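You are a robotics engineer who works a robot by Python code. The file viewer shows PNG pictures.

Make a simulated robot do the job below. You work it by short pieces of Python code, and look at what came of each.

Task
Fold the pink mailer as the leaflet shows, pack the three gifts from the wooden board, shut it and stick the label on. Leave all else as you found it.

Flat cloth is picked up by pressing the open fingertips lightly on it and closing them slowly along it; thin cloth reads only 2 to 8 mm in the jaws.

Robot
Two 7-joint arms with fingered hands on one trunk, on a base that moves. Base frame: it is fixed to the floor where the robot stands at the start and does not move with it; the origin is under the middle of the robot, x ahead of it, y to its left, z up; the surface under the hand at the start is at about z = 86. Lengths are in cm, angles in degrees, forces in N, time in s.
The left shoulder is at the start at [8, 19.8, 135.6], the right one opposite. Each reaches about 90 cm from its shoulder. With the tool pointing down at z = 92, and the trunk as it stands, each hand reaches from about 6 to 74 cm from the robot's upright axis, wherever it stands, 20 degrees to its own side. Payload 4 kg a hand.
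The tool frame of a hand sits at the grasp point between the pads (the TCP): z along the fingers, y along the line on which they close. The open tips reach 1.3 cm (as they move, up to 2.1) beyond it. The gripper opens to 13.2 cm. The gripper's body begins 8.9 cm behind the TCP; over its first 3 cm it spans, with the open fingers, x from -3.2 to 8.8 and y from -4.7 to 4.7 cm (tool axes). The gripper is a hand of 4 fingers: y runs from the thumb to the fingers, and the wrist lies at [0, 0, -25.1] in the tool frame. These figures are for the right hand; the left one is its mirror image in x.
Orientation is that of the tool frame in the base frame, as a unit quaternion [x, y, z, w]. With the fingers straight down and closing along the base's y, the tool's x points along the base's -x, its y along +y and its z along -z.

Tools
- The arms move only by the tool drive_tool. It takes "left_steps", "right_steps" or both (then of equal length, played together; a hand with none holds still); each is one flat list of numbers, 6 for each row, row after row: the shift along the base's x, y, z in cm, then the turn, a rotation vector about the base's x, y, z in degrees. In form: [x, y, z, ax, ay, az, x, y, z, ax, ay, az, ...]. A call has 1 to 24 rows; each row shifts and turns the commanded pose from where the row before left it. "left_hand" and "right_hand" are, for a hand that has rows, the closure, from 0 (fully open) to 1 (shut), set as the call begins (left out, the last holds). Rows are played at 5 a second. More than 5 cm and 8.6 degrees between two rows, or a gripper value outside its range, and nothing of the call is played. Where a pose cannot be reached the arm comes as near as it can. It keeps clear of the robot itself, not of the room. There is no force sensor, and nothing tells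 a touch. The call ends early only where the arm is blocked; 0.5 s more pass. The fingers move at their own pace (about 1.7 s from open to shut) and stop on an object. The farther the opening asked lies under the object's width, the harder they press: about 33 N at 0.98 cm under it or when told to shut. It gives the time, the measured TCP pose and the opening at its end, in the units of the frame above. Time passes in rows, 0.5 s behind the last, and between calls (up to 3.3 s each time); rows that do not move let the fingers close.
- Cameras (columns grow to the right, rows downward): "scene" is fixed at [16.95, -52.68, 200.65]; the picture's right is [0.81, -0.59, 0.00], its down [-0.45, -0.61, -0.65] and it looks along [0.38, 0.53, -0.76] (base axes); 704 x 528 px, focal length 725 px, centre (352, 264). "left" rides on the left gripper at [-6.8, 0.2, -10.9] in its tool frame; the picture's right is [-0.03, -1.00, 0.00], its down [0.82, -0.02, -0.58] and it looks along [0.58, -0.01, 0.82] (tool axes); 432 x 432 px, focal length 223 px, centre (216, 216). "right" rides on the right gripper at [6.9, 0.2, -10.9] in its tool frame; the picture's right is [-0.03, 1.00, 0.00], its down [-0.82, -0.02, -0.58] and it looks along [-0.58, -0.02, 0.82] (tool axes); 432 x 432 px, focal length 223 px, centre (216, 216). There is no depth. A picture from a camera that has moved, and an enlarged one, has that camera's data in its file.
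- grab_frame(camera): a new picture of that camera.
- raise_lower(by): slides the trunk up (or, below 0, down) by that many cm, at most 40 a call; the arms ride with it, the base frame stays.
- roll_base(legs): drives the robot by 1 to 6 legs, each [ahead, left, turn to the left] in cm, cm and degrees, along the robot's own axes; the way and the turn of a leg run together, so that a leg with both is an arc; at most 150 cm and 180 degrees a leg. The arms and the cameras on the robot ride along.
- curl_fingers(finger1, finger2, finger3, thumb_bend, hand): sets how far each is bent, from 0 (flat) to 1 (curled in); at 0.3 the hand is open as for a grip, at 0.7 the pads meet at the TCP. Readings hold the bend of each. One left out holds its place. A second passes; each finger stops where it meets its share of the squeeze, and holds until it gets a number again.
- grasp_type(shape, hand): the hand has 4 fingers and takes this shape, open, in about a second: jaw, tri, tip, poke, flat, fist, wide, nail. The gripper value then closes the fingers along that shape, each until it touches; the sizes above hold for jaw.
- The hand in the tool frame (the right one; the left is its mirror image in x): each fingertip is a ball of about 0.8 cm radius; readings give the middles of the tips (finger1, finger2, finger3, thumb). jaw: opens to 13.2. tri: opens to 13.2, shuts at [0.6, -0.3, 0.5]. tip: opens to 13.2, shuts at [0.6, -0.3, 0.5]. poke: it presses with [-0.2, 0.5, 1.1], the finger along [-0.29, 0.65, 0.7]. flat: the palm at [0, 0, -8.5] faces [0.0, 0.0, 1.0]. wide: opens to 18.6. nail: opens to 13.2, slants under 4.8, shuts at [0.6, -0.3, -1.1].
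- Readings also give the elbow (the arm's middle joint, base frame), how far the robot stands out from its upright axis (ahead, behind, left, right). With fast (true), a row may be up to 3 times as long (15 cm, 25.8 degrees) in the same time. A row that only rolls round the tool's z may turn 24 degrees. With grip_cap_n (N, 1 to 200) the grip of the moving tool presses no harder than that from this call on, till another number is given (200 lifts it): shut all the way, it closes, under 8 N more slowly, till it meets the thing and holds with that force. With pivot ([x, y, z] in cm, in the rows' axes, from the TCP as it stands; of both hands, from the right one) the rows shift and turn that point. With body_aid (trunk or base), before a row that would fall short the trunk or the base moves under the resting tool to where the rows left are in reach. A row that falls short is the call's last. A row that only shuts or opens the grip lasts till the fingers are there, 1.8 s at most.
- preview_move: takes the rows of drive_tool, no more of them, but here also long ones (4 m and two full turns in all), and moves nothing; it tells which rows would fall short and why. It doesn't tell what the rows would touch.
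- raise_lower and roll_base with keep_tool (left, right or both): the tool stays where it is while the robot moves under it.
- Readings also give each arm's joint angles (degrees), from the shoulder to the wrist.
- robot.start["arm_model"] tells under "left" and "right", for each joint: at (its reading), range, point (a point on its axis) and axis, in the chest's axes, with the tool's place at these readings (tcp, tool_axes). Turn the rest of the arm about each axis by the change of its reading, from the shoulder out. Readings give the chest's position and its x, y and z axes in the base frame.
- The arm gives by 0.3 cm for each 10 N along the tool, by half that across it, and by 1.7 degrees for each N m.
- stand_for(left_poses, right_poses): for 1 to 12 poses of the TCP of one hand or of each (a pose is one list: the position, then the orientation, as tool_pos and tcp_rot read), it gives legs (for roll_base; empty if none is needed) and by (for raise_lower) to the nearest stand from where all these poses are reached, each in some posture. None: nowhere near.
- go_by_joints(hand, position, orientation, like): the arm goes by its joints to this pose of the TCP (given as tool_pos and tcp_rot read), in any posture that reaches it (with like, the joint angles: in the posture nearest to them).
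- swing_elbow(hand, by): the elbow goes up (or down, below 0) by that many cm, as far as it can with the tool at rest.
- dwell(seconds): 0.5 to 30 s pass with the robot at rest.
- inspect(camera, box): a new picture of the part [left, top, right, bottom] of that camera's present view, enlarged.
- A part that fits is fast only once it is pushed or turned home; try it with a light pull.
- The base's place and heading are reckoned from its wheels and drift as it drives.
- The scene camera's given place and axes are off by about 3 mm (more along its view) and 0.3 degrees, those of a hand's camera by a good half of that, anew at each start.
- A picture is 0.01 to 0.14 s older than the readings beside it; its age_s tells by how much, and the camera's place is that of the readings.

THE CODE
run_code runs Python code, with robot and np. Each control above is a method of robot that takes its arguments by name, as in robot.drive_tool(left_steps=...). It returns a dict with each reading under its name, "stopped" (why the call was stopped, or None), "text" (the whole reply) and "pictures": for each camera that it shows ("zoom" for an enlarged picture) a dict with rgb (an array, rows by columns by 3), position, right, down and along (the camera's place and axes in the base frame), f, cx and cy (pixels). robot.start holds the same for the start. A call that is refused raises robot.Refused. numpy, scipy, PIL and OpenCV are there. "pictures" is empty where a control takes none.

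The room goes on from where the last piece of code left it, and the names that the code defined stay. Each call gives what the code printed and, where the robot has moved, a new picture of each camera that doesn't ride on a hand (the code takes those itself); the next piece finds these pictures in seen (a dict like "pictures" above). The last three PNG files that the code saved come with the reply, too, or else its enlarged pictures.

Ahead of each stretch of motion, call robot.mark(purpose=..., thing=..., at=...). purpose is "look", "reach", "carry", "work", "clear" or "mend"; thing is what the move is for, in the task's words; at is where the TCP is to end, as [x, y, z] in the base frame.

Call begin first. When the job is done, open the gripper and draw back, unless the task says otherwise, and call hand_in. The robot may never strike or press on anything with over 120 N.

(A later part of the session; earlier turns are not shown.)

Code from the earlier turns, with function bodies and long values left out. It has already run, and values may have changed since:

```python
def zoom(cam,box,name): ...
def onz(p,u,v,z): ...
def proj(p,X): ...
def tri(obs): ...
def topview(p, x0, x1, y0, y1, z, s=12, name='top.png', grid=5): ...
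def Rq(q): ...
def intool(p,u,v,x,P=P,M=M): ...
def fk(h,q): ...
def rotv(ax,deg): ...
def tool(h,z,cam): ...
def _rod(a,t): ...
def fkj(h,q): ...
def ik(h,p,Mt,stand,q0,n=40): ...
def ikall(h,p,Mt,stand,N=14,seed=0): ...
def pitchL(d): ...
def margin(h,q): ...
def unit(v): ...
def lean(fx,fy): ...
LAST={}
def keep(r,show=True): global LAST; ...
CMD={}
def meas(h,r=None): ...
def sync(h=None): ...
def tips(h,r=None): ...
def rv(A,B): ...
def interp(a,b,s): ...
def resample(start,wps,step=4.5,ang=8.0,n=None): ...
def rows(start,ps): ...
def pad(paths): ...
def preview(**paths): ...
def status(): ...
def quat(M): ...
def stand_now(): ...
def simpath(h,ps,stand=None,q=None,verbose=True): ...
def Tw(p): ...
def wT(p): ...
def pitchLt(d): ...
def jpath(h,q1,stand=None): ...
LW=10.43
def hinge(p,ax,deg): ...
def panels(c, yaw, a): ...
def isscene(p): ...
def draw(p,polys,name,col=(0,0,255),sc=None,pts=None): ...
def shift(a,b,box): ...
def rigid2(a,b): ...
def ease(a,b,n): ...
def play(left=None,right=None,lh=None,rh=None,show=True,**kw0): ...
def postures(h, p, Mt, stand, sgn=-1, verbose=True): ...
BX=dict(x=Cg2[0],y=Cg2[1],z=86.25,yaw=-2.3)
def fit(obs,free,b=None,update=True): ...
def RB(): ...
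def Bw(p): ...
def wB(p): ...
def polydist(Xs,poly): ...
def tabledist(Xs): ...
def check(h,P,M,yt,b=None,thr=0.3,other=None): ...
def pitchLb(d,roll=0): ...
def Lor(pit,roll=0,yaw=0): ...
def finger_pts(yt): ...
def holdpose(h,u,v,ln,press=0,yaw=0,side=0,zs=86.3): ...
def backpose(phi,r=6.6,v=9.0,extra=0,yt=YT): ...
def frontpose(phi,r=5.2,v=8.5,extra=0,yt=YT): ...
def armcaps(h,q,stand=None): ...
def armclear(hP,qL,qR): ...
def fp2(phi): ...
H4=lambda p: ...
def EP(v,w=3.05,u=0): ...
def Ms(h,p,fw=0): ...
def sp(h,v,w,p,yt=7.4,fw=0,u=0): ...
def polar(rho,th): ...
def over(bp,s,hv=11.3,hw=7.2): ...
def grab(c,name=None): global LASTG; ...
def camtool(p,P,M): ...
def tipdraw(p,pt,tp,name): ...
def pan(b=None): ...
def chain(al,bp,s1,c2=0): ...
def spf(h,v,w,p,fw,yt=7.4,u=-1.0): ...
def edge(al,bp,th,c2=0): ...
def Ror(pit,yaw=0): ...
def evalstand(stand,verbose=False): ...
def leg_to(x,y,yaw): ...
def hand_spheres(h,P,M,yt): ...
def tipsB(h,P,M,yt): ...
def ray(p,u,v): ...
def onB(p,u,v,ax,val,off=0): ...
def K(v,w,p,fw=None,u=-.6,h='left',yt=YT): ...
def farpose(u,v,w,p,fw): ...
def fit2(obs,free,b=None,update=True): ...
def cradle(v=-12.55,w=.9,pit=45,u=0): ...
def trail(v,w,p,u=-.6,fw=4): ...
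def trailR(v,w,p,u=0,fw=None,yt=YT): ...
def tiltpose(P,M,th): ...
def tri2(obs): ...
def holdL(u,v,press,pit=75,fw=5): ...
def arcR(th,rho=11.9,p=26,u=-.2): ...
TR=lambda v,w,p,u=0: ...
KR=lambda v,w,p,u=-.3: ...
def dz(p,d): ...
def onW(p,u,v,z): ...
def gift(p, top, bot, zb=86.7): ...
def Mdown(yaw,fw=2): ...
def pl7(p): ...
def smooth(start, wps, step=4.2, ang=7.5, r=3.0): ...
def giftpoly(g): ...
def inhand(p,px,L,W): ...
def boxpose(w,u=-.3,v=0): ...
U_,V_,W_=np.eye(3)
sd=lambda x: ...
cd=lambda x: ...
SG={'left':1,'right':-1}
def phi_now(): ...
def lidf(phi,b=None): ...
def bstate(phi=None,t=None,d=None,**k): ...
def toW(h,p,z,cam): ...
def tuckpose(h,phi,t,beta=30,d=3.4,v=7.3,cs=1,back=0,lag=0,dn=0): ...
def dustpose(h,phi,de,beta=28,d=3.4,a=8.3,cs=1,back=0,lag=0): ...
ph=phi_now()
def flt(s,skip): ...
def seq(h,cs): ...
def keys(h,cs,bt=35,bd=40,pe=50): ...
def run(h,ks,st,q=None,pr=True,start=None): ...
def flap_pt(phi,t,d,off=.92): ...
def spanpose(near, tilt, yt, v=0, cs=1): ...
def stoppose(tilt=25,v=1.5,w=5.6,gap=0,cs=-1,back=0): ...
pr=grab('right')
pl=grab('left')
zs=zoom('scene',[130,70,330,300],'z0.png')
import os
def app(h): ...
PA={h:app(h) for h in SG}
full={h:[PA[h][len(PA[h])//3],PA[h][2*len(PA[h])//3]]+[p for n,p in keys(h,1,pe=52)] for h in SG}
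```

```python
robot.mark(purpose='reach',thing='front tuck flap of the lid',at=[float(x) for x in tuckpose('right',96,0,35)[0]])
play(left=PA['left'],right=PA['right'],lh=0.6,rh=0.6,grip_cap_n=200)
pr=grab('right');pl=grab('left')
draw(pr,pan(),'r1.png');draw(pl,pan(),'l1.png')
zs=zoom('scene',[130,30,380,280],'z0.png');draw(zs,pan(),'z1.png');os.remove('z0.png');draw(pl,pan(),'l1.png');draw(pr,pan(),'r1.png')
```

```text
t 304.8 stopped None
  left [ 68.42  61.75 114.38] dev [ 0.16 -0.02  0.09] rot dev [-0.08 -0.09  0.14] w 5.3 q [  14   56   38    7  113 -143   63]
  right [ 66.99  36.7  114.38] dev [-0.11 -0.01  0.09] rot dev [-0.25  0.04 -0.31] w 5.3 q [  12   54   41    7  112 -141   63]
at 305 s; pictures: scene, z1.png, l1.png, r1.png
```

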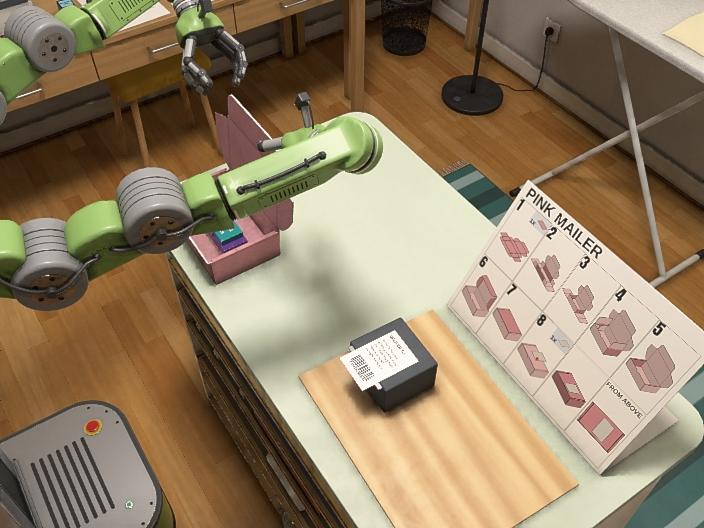

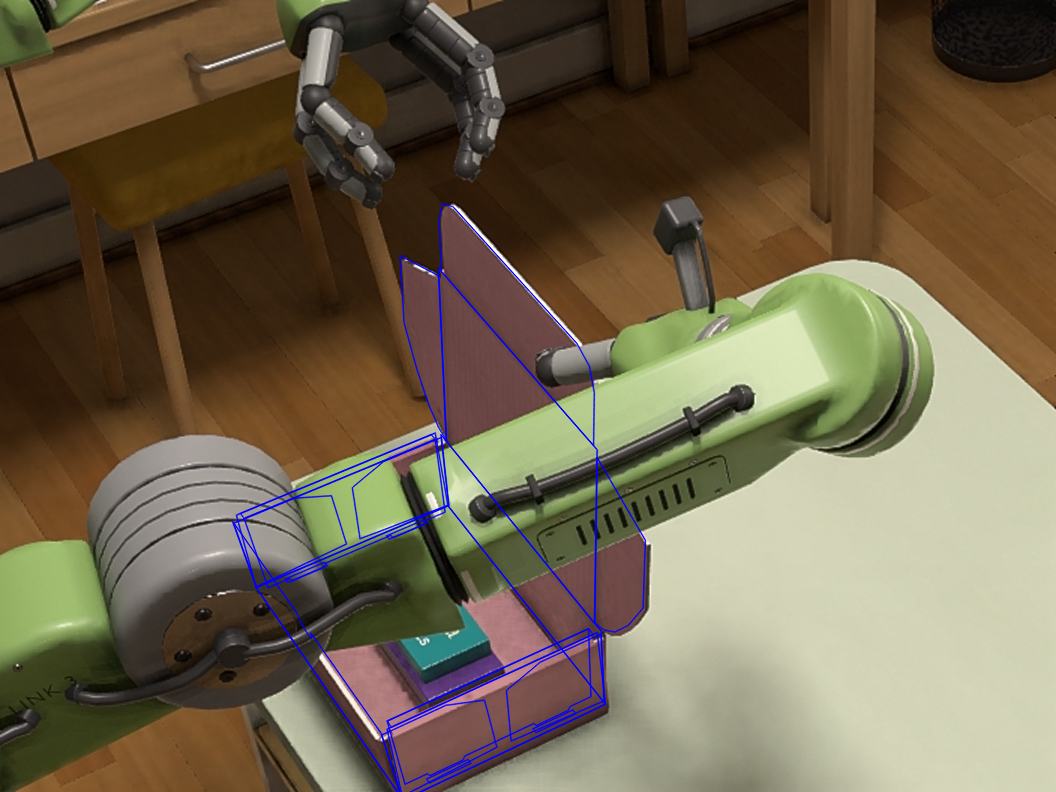

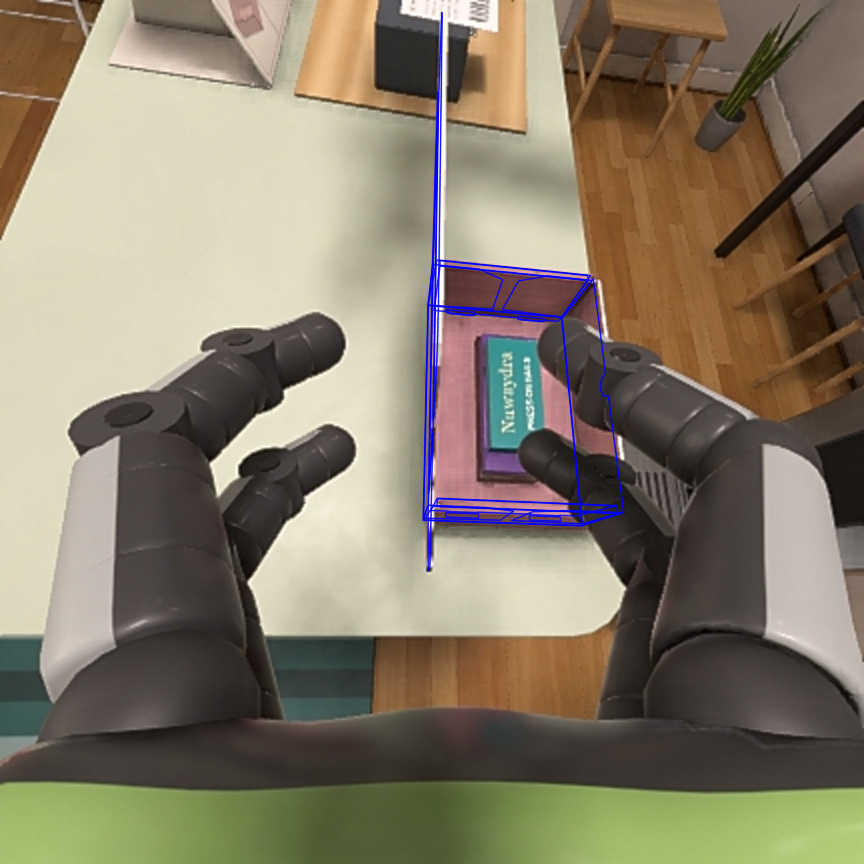

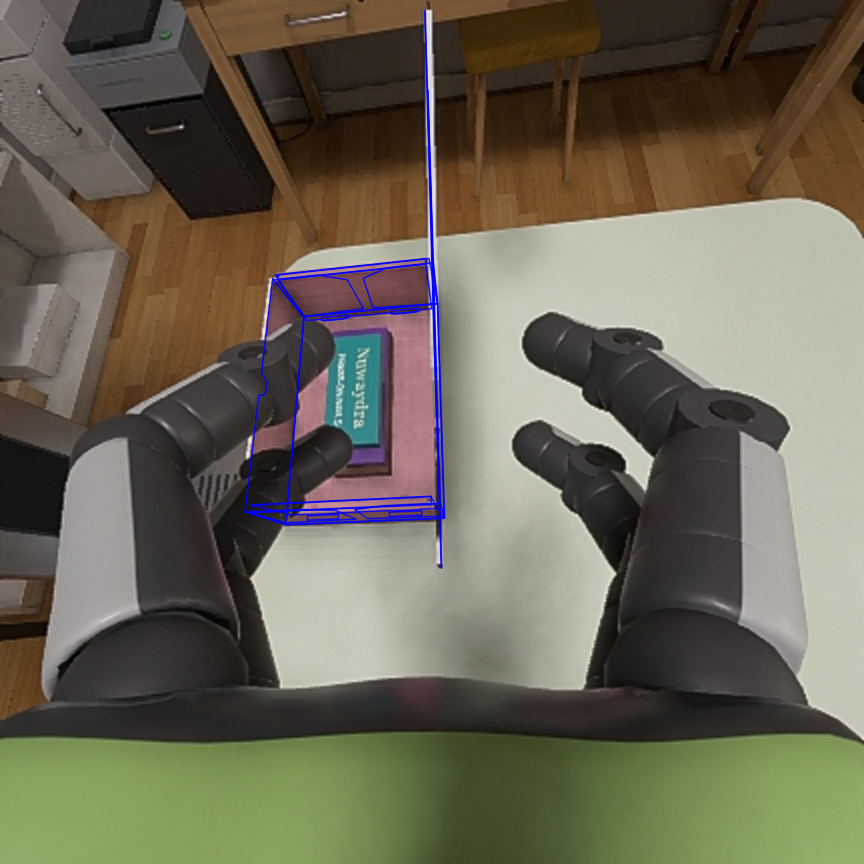

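```python
T0={h:tuckpose(h,ph,0,35) for h in SG}
play(left=ease(CMD['left'],T0['left'],4),right=ease(CMD['right'],T0['right'],4),lh=.8,rh=.8,show=False)
play(left=[T0['left']],right=[T0['right']],lh=1,rh=1)
for h in SG: print(h,np.round([wB(x) for x in tips(h)],2).tolist())
pr=grab('right');pl=grab('left')
draw(pl,pan(),'l1.png');draw(pr,pan(),'r1.png')
```

```text
t 308.7 stopped None
  left [ 67.55  56.77 110.82] dev [-0.09 -0.11 -0.06] rot dev [-0.22  0.03  0.15] w 0.0 q [   9   46   43   13  108 -136   61]
  right [ 66.83  41.71 111.05] dev [-0.1   0.07  0.17] rot dev [-0.14  0.12 -0.43] w 0.04 q [   7   46   44   13  107 -134   61]
left [[10.36, 6.06, 25.68], [10.0, 8.14, 22.8], [8.9, 8.14, 22.85], [9.11, 6.09, 25.98]]
right [[10.13, -6.21, 26.01], [9.82, -8.23, 23.04], [8.65, -8.15, 23.09], [9.07, -6.21, 26.14]]
at 309 s; pictures: scene, l1.png, r1.png
```

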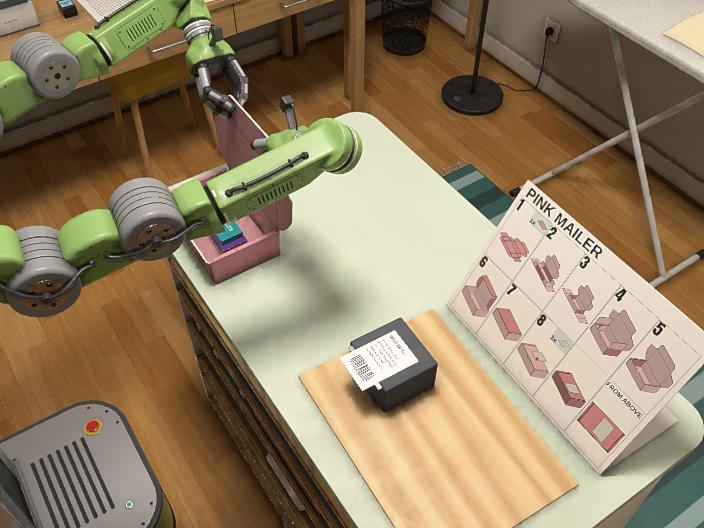

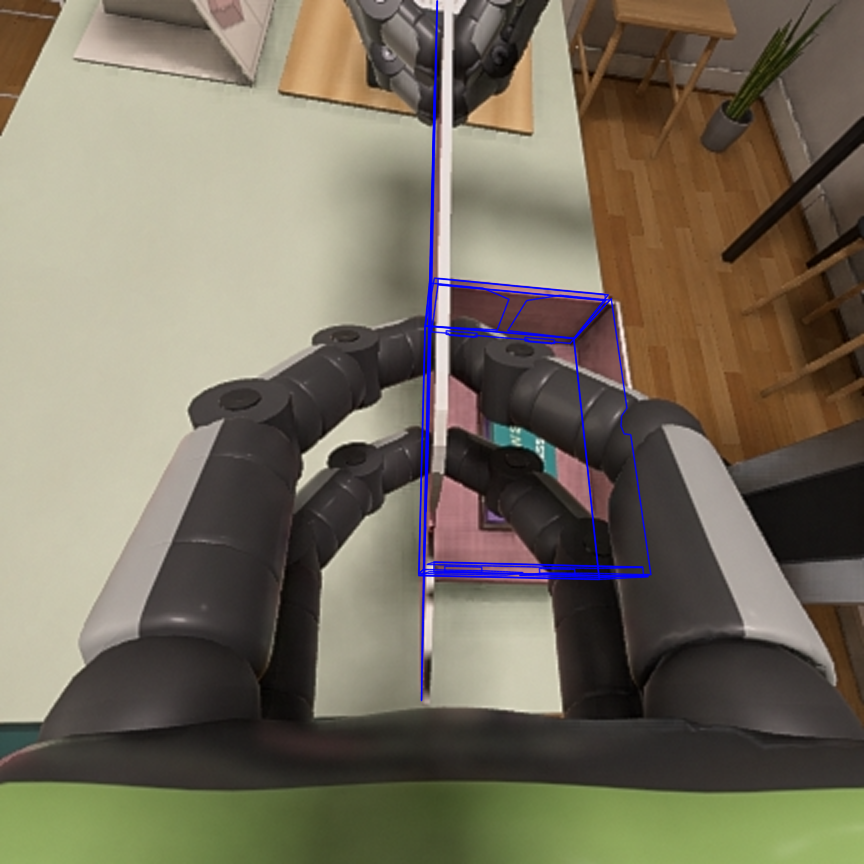

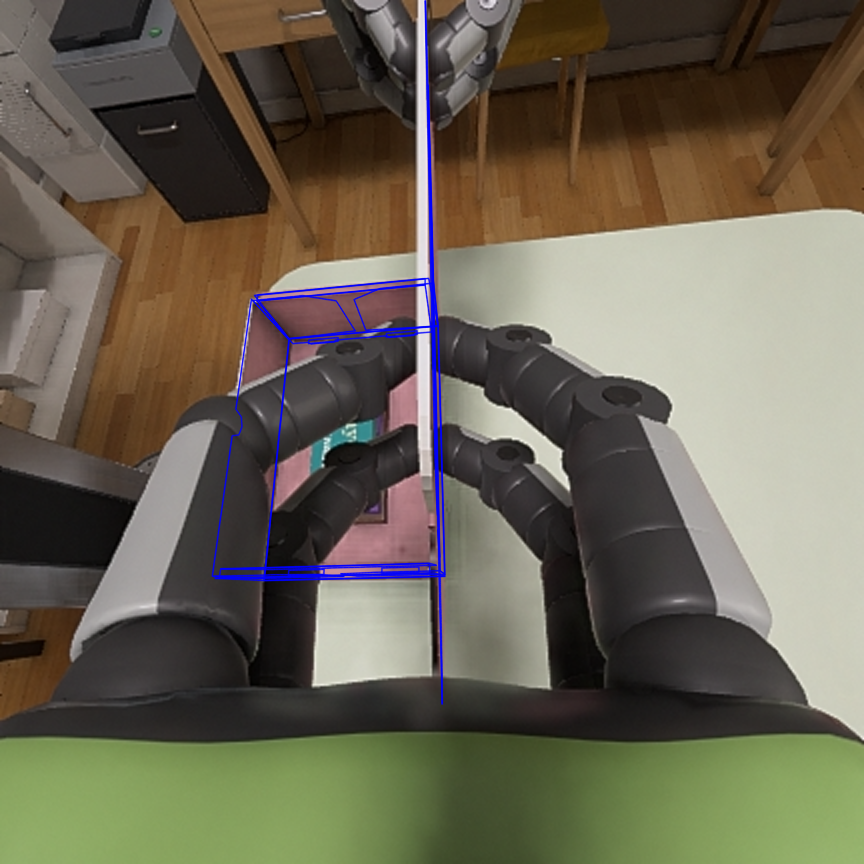

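```python
robot.mark(purpose='work',thing='front tuck flap of the lid',at=[float(x) for x in tuckpose('right',ph,112,35,dn=.45)[0]])
def dn_(t): return float(np.interp(t,[0,8,45],[0.05,.2,.45]))
ts=[3,9,16,23,30,37,43,48]
play(left=[tuckpose('left',ph,t,35,dn=dn_(t)) for t in ts],right=[tuckpose('right',ph,t,35,dn=dn_(t)+.1) for t in ts])
for h in SG: print(h,LAST[h+'_fingertips'])
pr=grab('right');pl=grab('left')
draw(pl,pan(bstate(t=48)),'l1.png');draw(pr,pan(bstate(t=48)),'r1.png')
```

```text
t 310.7 stopped None
  left [ 64.46  57.04 109.91] dev [-0.38  0.03  0.4 ] rot dev [-0.15 -0.18  0.03] w 0.0 q [  12    3   58   57   97 -110   19]
  right [ 63.74  41.83 110.01] dev [-0.39  0.06  0.6 ] rot dev [ 0.05 -0.38 -0.41] w 0.05 q [   9    2   58   58   95 -108   18]
left [[-1.81, 0.69, 0.52], [1.71, 0.63, 0.53], [1.82, -0.47, 0.5], [-1.93, -0.59, 0.4]]
right [[1.81, 0.46, 0.38], [-1.76, 0.59, 0.51], [-1.94, -0.6, 0.39], [1.87, -0.59, 0.37]]
at 311 s; pictures: scene, l1.png, r1.png
```

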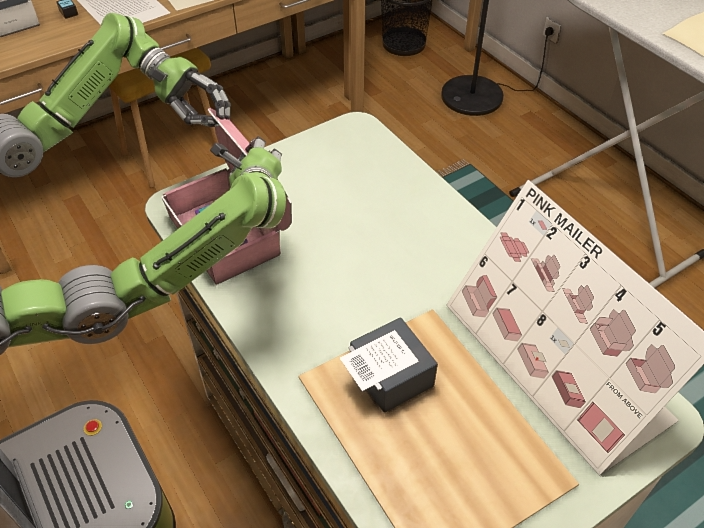

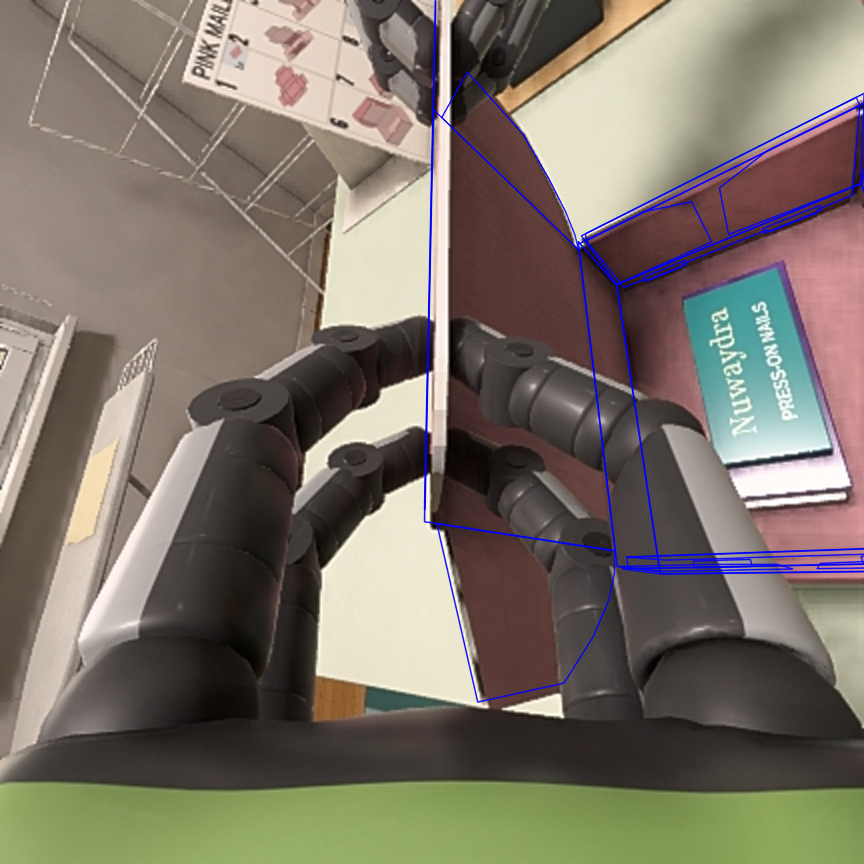

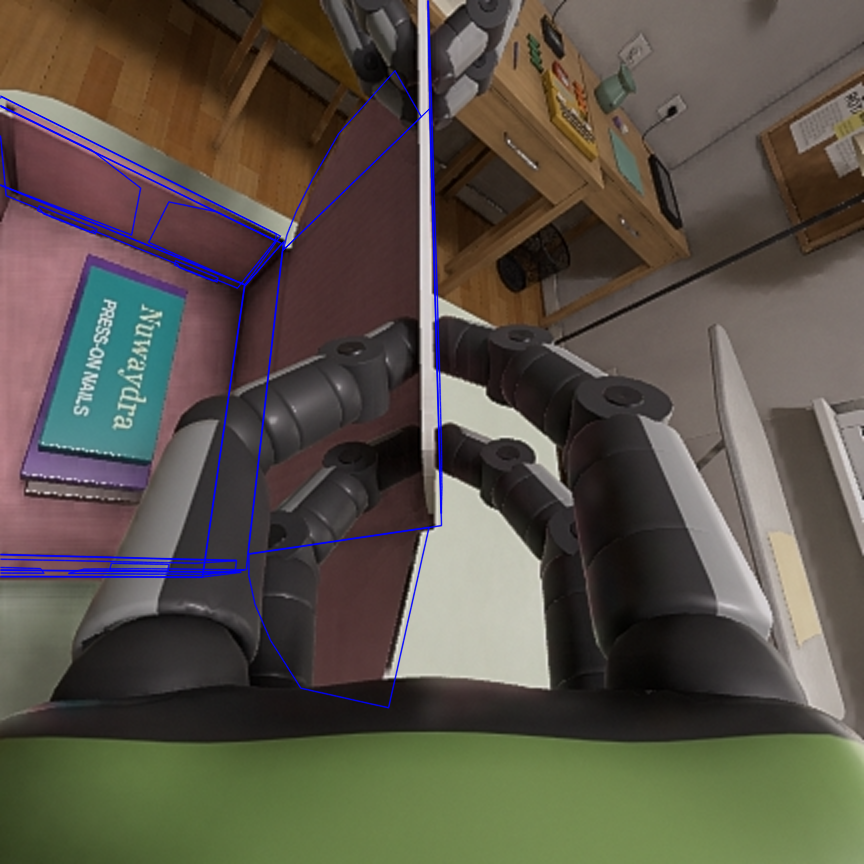

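```python
ts=[52,59,67,75,83,91,98,104,108,110,110,107,100,92,84,76,68,61,56]
dnn=lambda i:float(np.interp(i,[0,4,12,18],[.4,.3,.3,.1]))
play(left=[tuckpose('left',ph,t,35,dn=dnn(i)) for i,t in enumerate(ts)],right=[tuckpose('right',ph,t,35,dn=dnn(i)+.1) for i,t in enumerate(ts)])
pr=grab('right');pl=grab('left')
draw(pl,pan(bstate(t=56)),'l1.png');draw(pr,pan(bstate(t=56)),'r1.png')
```

```text
t 314.8 stopped None
  left [ 64.26  57.03 109.58] dev [-0.22  0.01  0.09] rot dev [0.04 0.06 0.07] w 0.0 q [  12    0   55   63   96 -105   10]
  right [ 63.67  41.85 109.63] dev [-0.11  0.07  0.24] rot dev [ 0.28 -0.32 -0.24] w 0.05 q [  10   -1   56   64   94 -102    9]
at 315 s; pictures: scene, l1.png, r1.png
```

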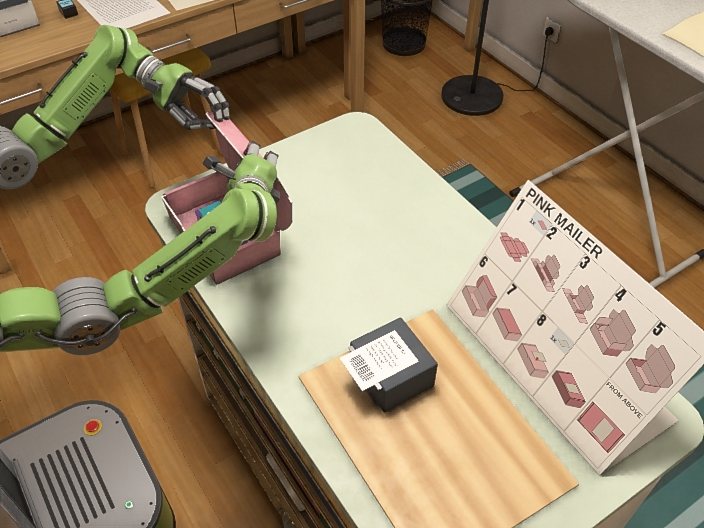

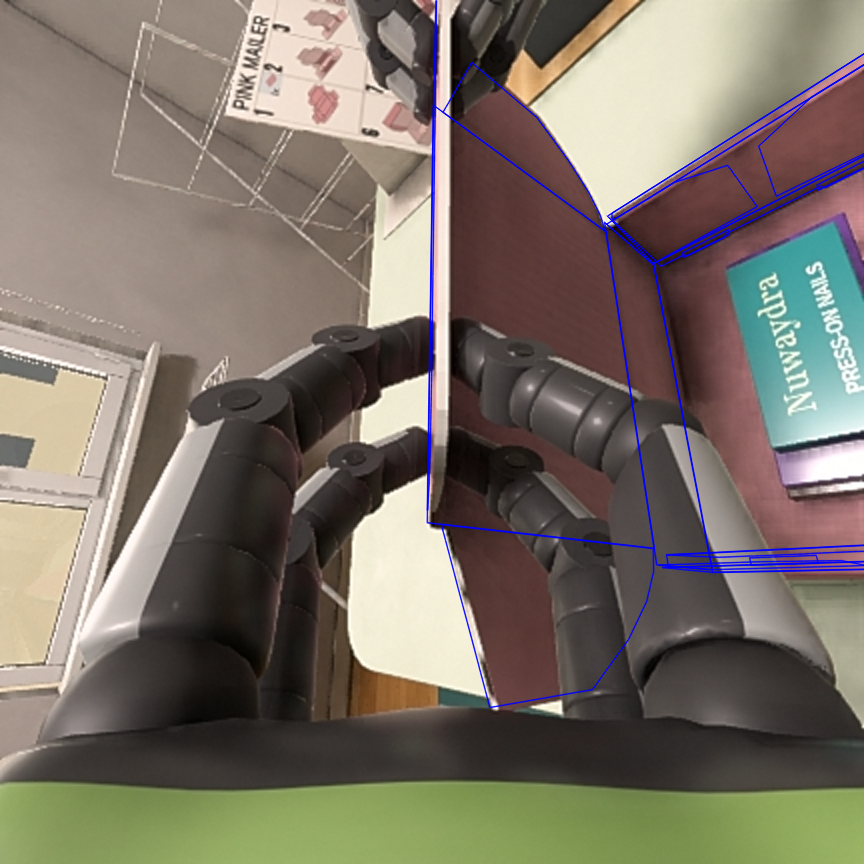

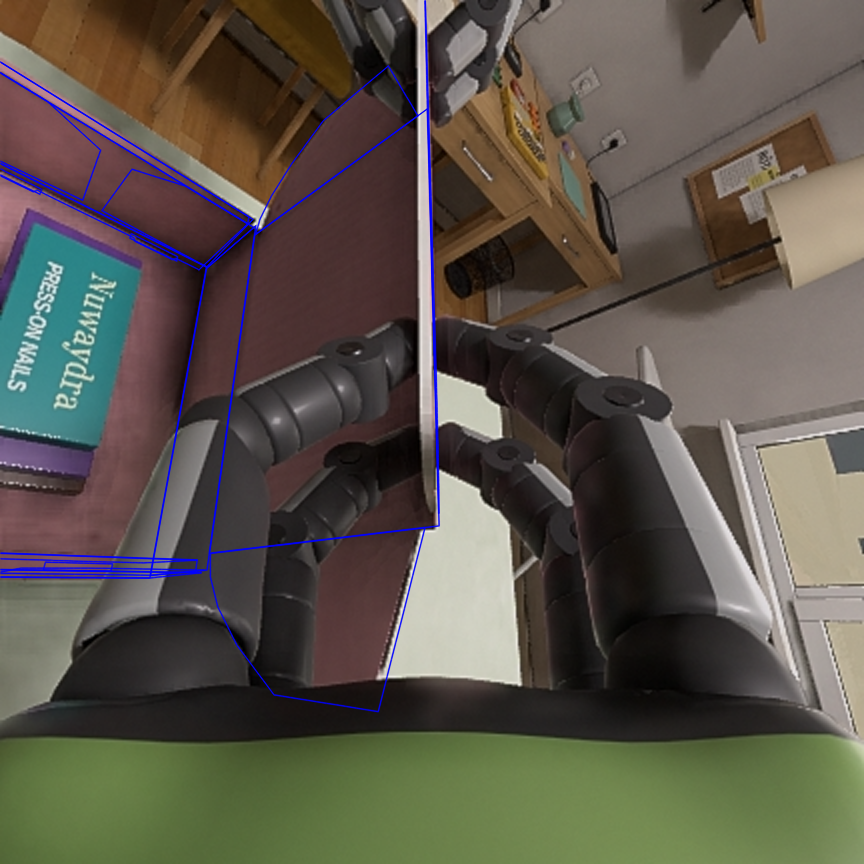

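```python
BD=40;AD=9.2
def app2(h):
    pre=dustpose(h,ph,0,BD,a=AD,cs=-1,back=5.5)
    out=tuckpose(h,ph,52,35,back=6)
    return [CMD[h]]+smooth(CMD[h],[tuckpose(h,ph,55,35,back=2.5),out,pre],r=3)
PA={h:app2(h) for h in SG}
for h in SG:
    for i,(P,M) in enumerate(PA[h]):
        c=check(h,P,M,3.45,b=bstate(t=48),thr=.8)
        if c: print(h,i,np.round(wB(P),1),c)
print(len(PA['left']))
robot.mark(purpose='reach',thing='dust flaps of the lid',at=[float(x) for x in dustpose('right',ph,0,BD,a=AD,cs=-1)[0]])
play(left=[CMD['left']]+PA['left'],right=[CMD['right']]+PA['right'],lh=.6,rh=.6)
pr=grab('right');pl=grab('left')
draw(pl,pan(bstate(t=48)),'l1.png');draw(pr,pan(bstate(t=48)),'r1.png')
```

```text
11
t 319.0 stopped None
  left [ 67.52  66.93 106.71] dev [-0.15  0.05  0.07] rot dev [-0.14 -0.05 -0.06] w 5.35 q [  14   52   37   11   99 -146   58]
  right [ 65.93  31.77 106.66] dev [-0.1   0.1   0.02] rot dev [ 0.03 -0.29 -0.14] w 5.27 q [  12   51   40    9   96 -142   56]
at 319 s; pictures: scene, l1.png, r1.png
```

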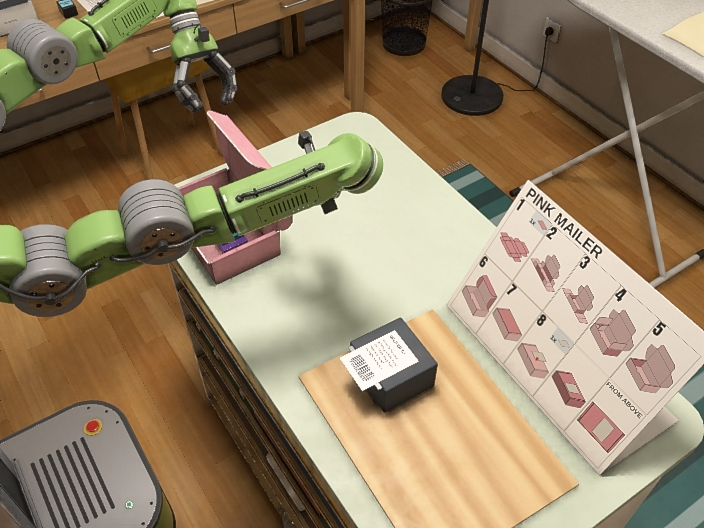

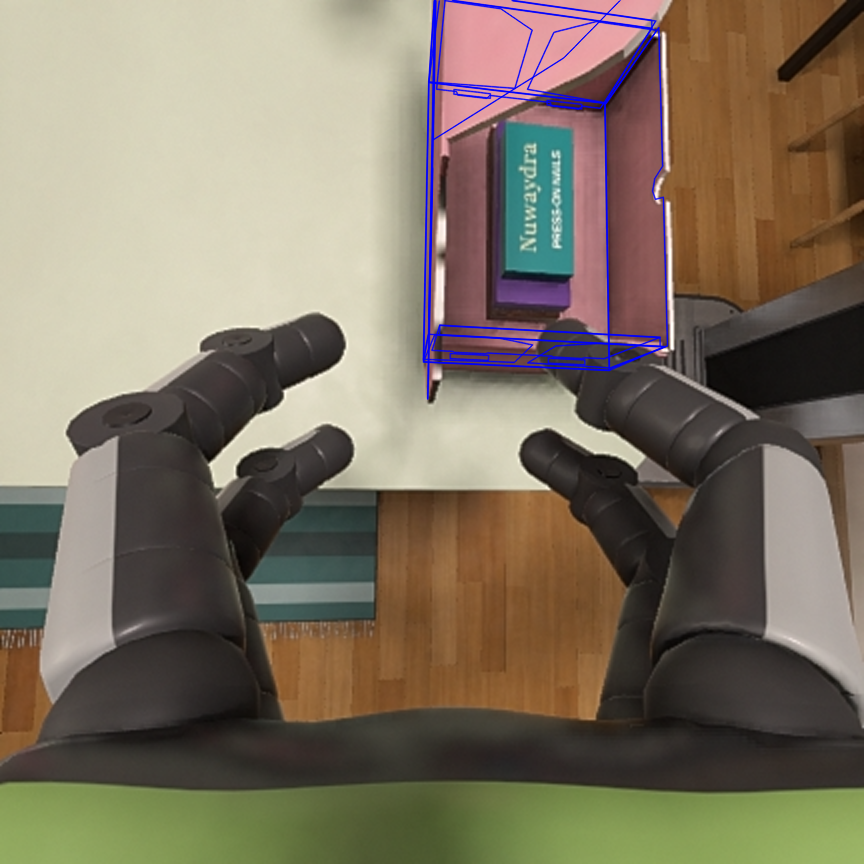

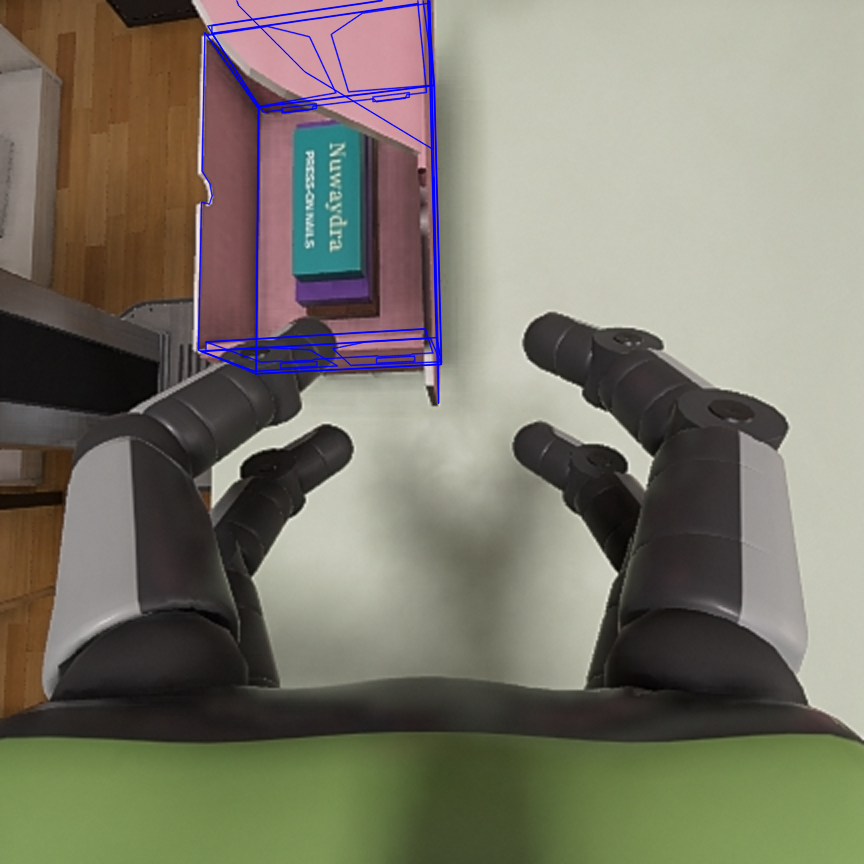

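```python
BX['t']=55
obs=[(pl,'t',7,448,141,2),(pl,'t',(6,7),545,97,2),(pl,'f',1,665,35,2),(pl,'f',7,672,350,2),(pl,'f',4,658,188,2),(pl,'dL',5,435,393,2),
     (pr,'t',0,419,152,2),(pr,'t',(0,1),320,112,2),(pr,'f',7,203,36,2),(pr,'f',1,197,352,2),(pr,'f',4,208,190,2),(pr,'dR',5,433,398,2),
     (pl,'base',1,443,86,2),(pr,'base',2,424,90,2)]
b=fit2(obs[:5]+obs[6:11],['x','y','yaw','lid','t'],update=False)
draw(pl,pan(b),'l1.png');draw(pr,pan(b),'r1.png')
```

```text
{'x': 57.33, 'y': 49.76, 'yaw': -2.96, 'lid': -2.42, 't': 55.81} res mm [-0.5 -0.2  0.3 -1.1 -6.3 -0.6 -3.  -0.9  5.1 -1.1 -0.2 -0.6 -1.5 -3.5 -3.5 -2.1 -0.3  4.6]
at 319 s; pictures: l1.png, r1.png
```

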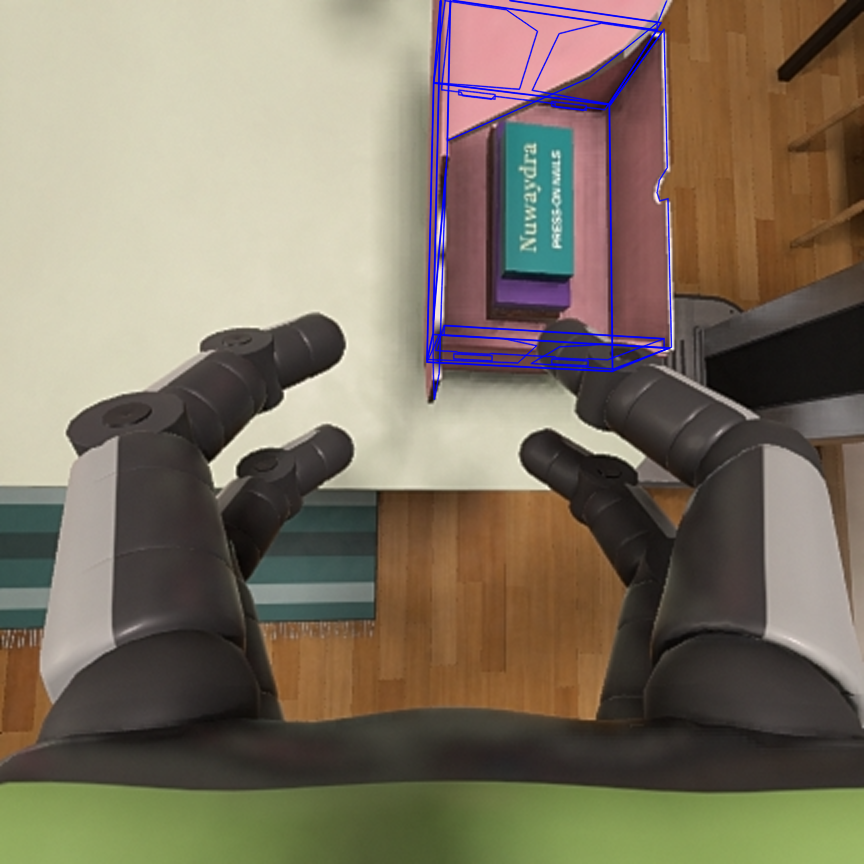

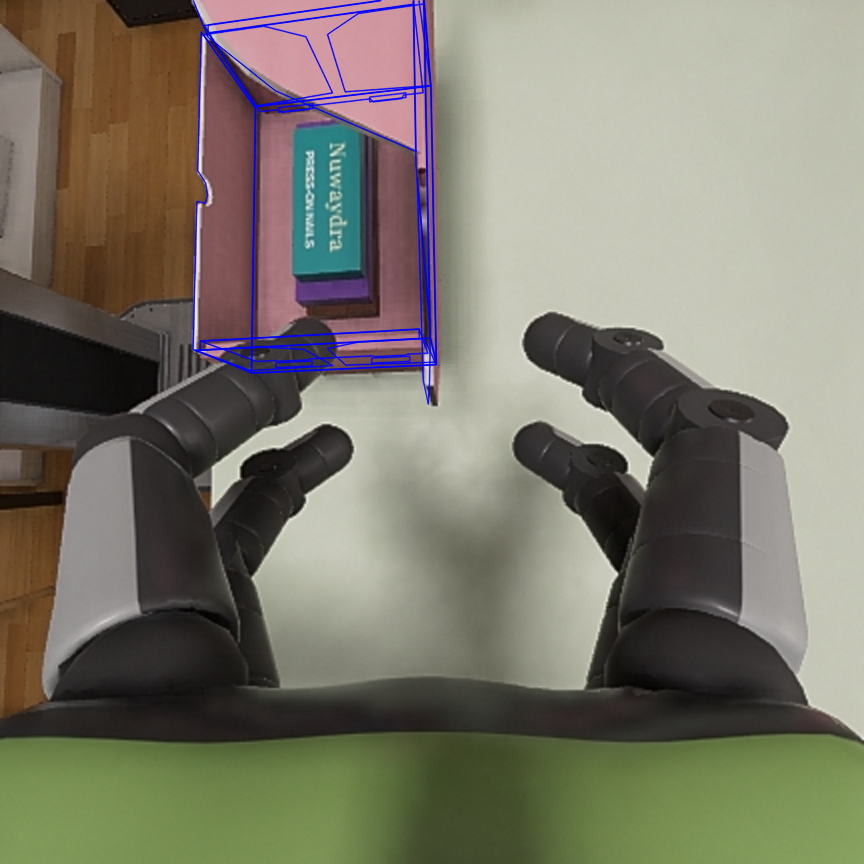

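```python
BX.update(x=57.45,y=49.76,yaw=-2.85,lid=-2.5,t=56);ph=phi_now();print(ph)
for beta in (40,44,48):
  for a in (8.4,9.2):
    print('beta',beta,'a',a,'|',' | '.join(flt(check('right',*dustpose('right',p_,de,beta,a=a,d=3.6,cs=-1),yt,b=bstate(phi=p_,d=de),thr=.9),['tip/dR','shaft/dR']) for p_,de,yt in ((95,70,.65),(52,98,.65),(52,92,1.8))))
```

```text
95.4243305799541
beta 40 a 8.4 |  |  | 
beta 40 a 9.2 |  |  | 
beta 44 a 8.4 |  |  | 
beta 44 a 9.2 |  |  | 
beta 48 a 8.4 |  |  | 
beta 48 a 9.2 |  |  |
at 319 s; pictures: none, as the robot has not moved
```

```python
AD=9.0;DD=3.5
D0={h:dustpose(h,ph,0,BD,a=AD,d=DD,cs=-1) for h in SG}
play(left=ease(CMD['left'],D0['left'],4),right=ease(CMD['right'],D0['right'],4),lh=.8,rh=.8,show=False)
play(left=[D0['left']],right=[D0['right']],lh=1,rh=1)
for h in SG: print(h,np.round([wB(x) for x in tips(h)],2).tolist())
pr=grab('right');pl=grab('left')
draw(pl,pan(),'l1.png');draw(pr,pan(),'r1.png')
```

```text
t 322.4 stopped None
  left [ 66.66  63.52 102.27] dev [-0.16  0.02  0.01] rot dev [-0.12  0.25  0.19] w 0.03 q [  11   43   40   18   95 -140   56]
  right [ 65.42  35.35 102.27] dev [0.01 0.19 0.01] rot dev [-0.05  0.27  0.01] w 0.02 q [   9   42   43   14   92 -136   54]
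left [[9.4, 12.62, 16.8], [9.0, 15.19, 14.4], [7.8, 15.32, 14.61], [8.23, 12.61, 16.91]]
right [[9.48, -12.32, 16.71], [9.24, -15.07, 14.48], [8.14, -15.14, 14.58], [8.29, -12.35, 17.02]]
at 322 s; pictures: scene, l1.png, r1.png
```

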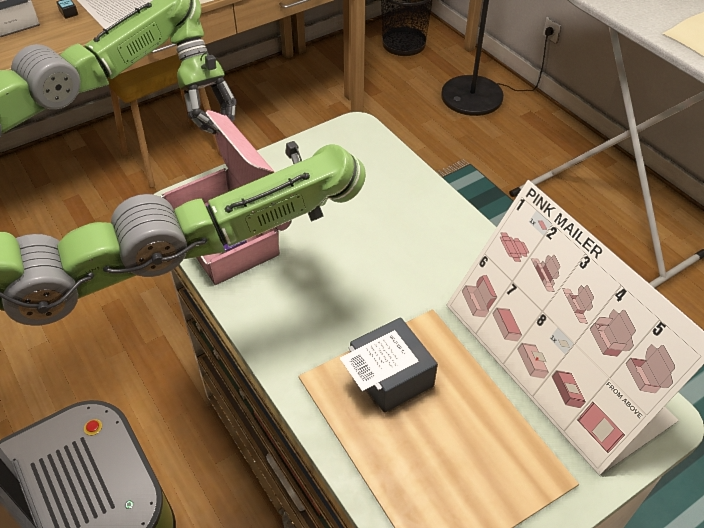

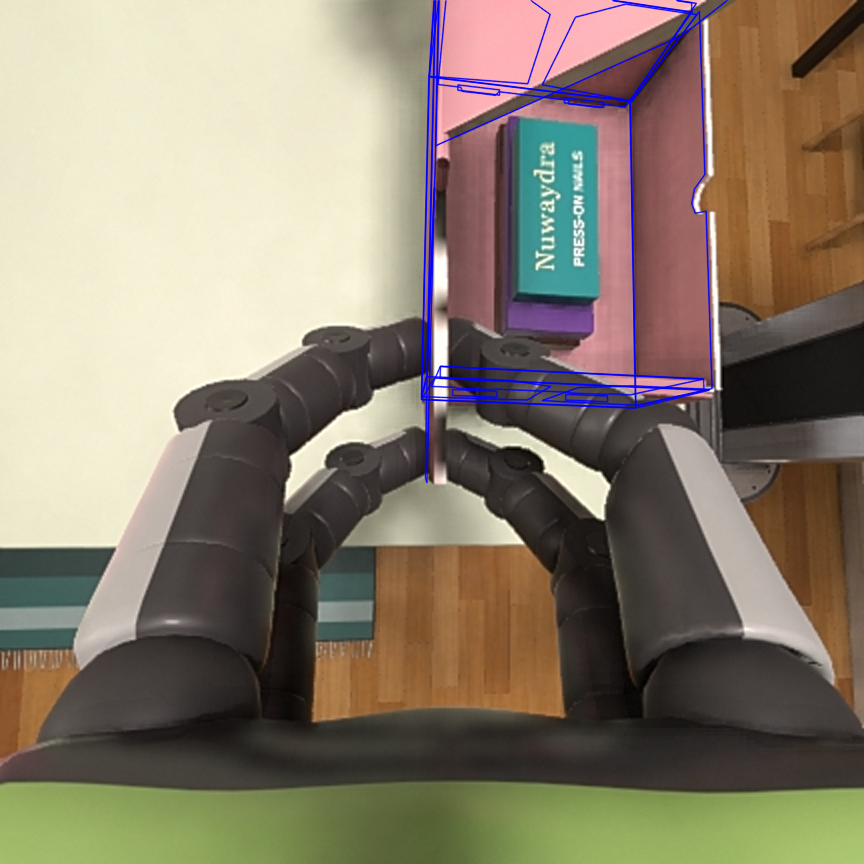

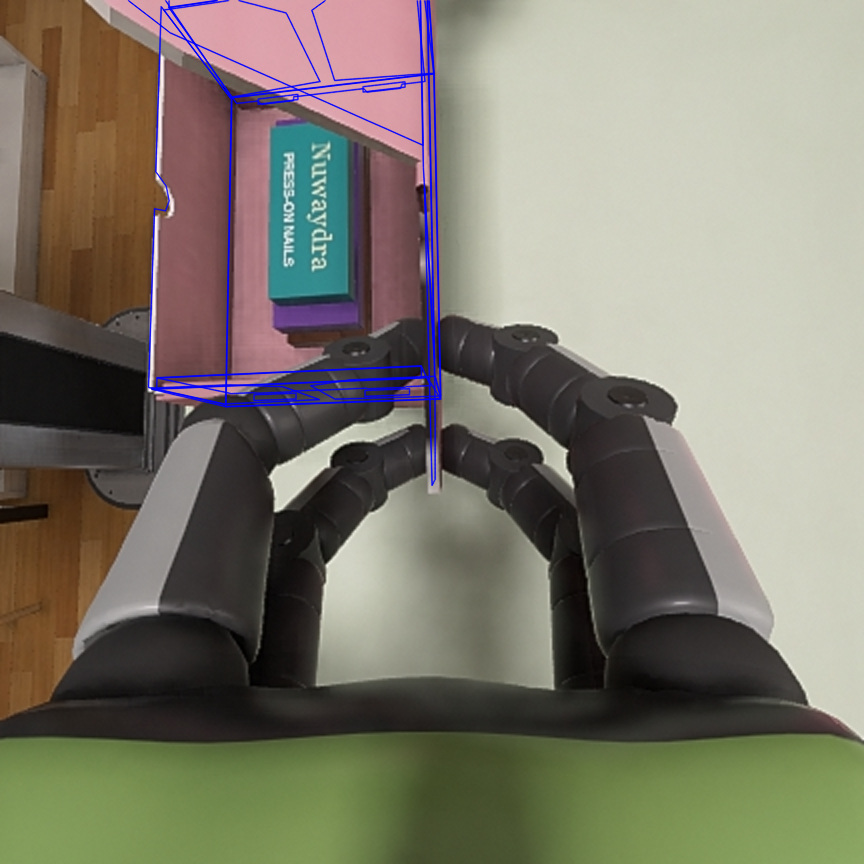

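```python
BX['y']=49.63;BX['x']=57.40
P0={h:CMD[h] for h in SG};PH0=ph
def rot_about(pose,c,ax,ang):
    Rr=rotv(ax,ang);return c+Rr@(pose[0]-c),Rr@pose[1]
def dustrot(h,phi,de,pre=0.0,back=0):
    s=SG[h];H,ea,en=lidf(PH0)
    ax=np.cross(s*V_,en)
    p=rot_about(P0[h],Bw(H+s*LW*V_),RB()@ax,de)
    p=rot_about(p,Bw(H),RB()@V_,-(PH0-phi))
    return p[0]-pre*(RB()@lidf(phi)[1])-back*p[1][:,2],p[1]
for h in SG: print(h,wB(dustrot(h,50,97)[0]),wB(dustpose(h,50,97,BD,a=AD,d=DD,cs=-1)[0]))
F=[(PH0,30),(PH0,60),(PH0-2,90),(PH0-6,97),(80,97),(70,97),(60,97),(54,96),(48,95)]
preview(**{h:[dustrot(h,p,d,.15) for p,d in F]+[dustrot(h,48,92,back=4),dustrot(h,48,92,back=8)] for h in SG})
```

```text
left [-1.15 10.   11.39] [-1.04  9.97 11.47]
right [ -0.95 -10.03  11.56] [-1.04 -9.97 11.47]
every row is in reach
left fingertips at the last pose, as now bent (base frame): [[49.2, 61.1, 100.2], [48.8, 61.0, 96.6], [48.7, 59.8, 96.6], [49.2, 59.9, 100.2]]
right fingertips at the last pose, as now bent (base frame): [[48.5, 39.2, 100.3], [47.9, 39.3, 96.8], [48.0, 40.4, 96.8], [48.5, 40.4, 100.5]]
at 322 s; pictures: scene
```

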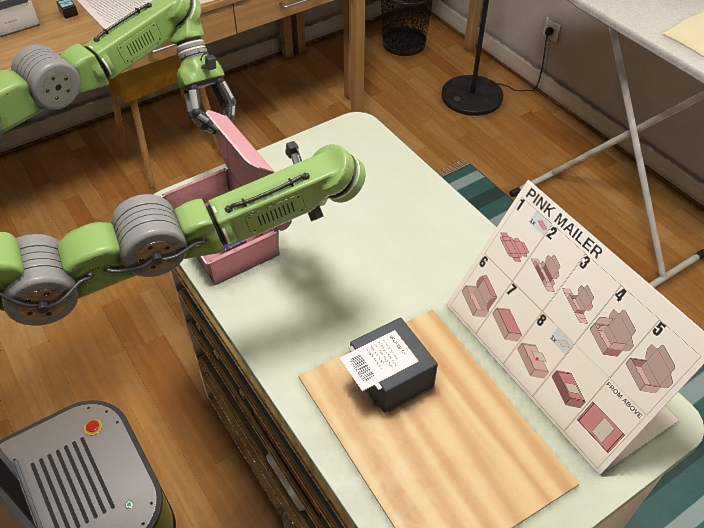

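```python
robot.mark(purpose='work',thing='dust flaps of the lid',at=[float(x) for x in dustrot('right',PH0,97)[0]])
ds=[3,9,17,25,33,41,49,57,65,73,81,88,94,97]
play(**{h:[dustrot(h,PH0,d,.1) for d in ds] for h in SG})
pr=grab('right');pl=grab('left')
b=bstate(phi=PH0,d=97)
draw(pl,pan(b),'l1.png');draw(pr,pan(b),'r1.png')
```

```text
t 325.6 stopped None
  left [ 62.57  59.37 102.63] dev [-0.14 -0.01  0.1 ] rot dev [ 0.28 -0.09 -0.59] w 0.03 q [ -16  -16   80   58   22 -109  143]
  right [ 61.78  39.49 102.62] dev [-0.19  0.13  0.12] rot dev [-0.37  0.38  0.11] w 0.02 q [ -18  -16   87   48   18 -105  144]
at 326 s; pictures: scene, l1.png, r1.png
```

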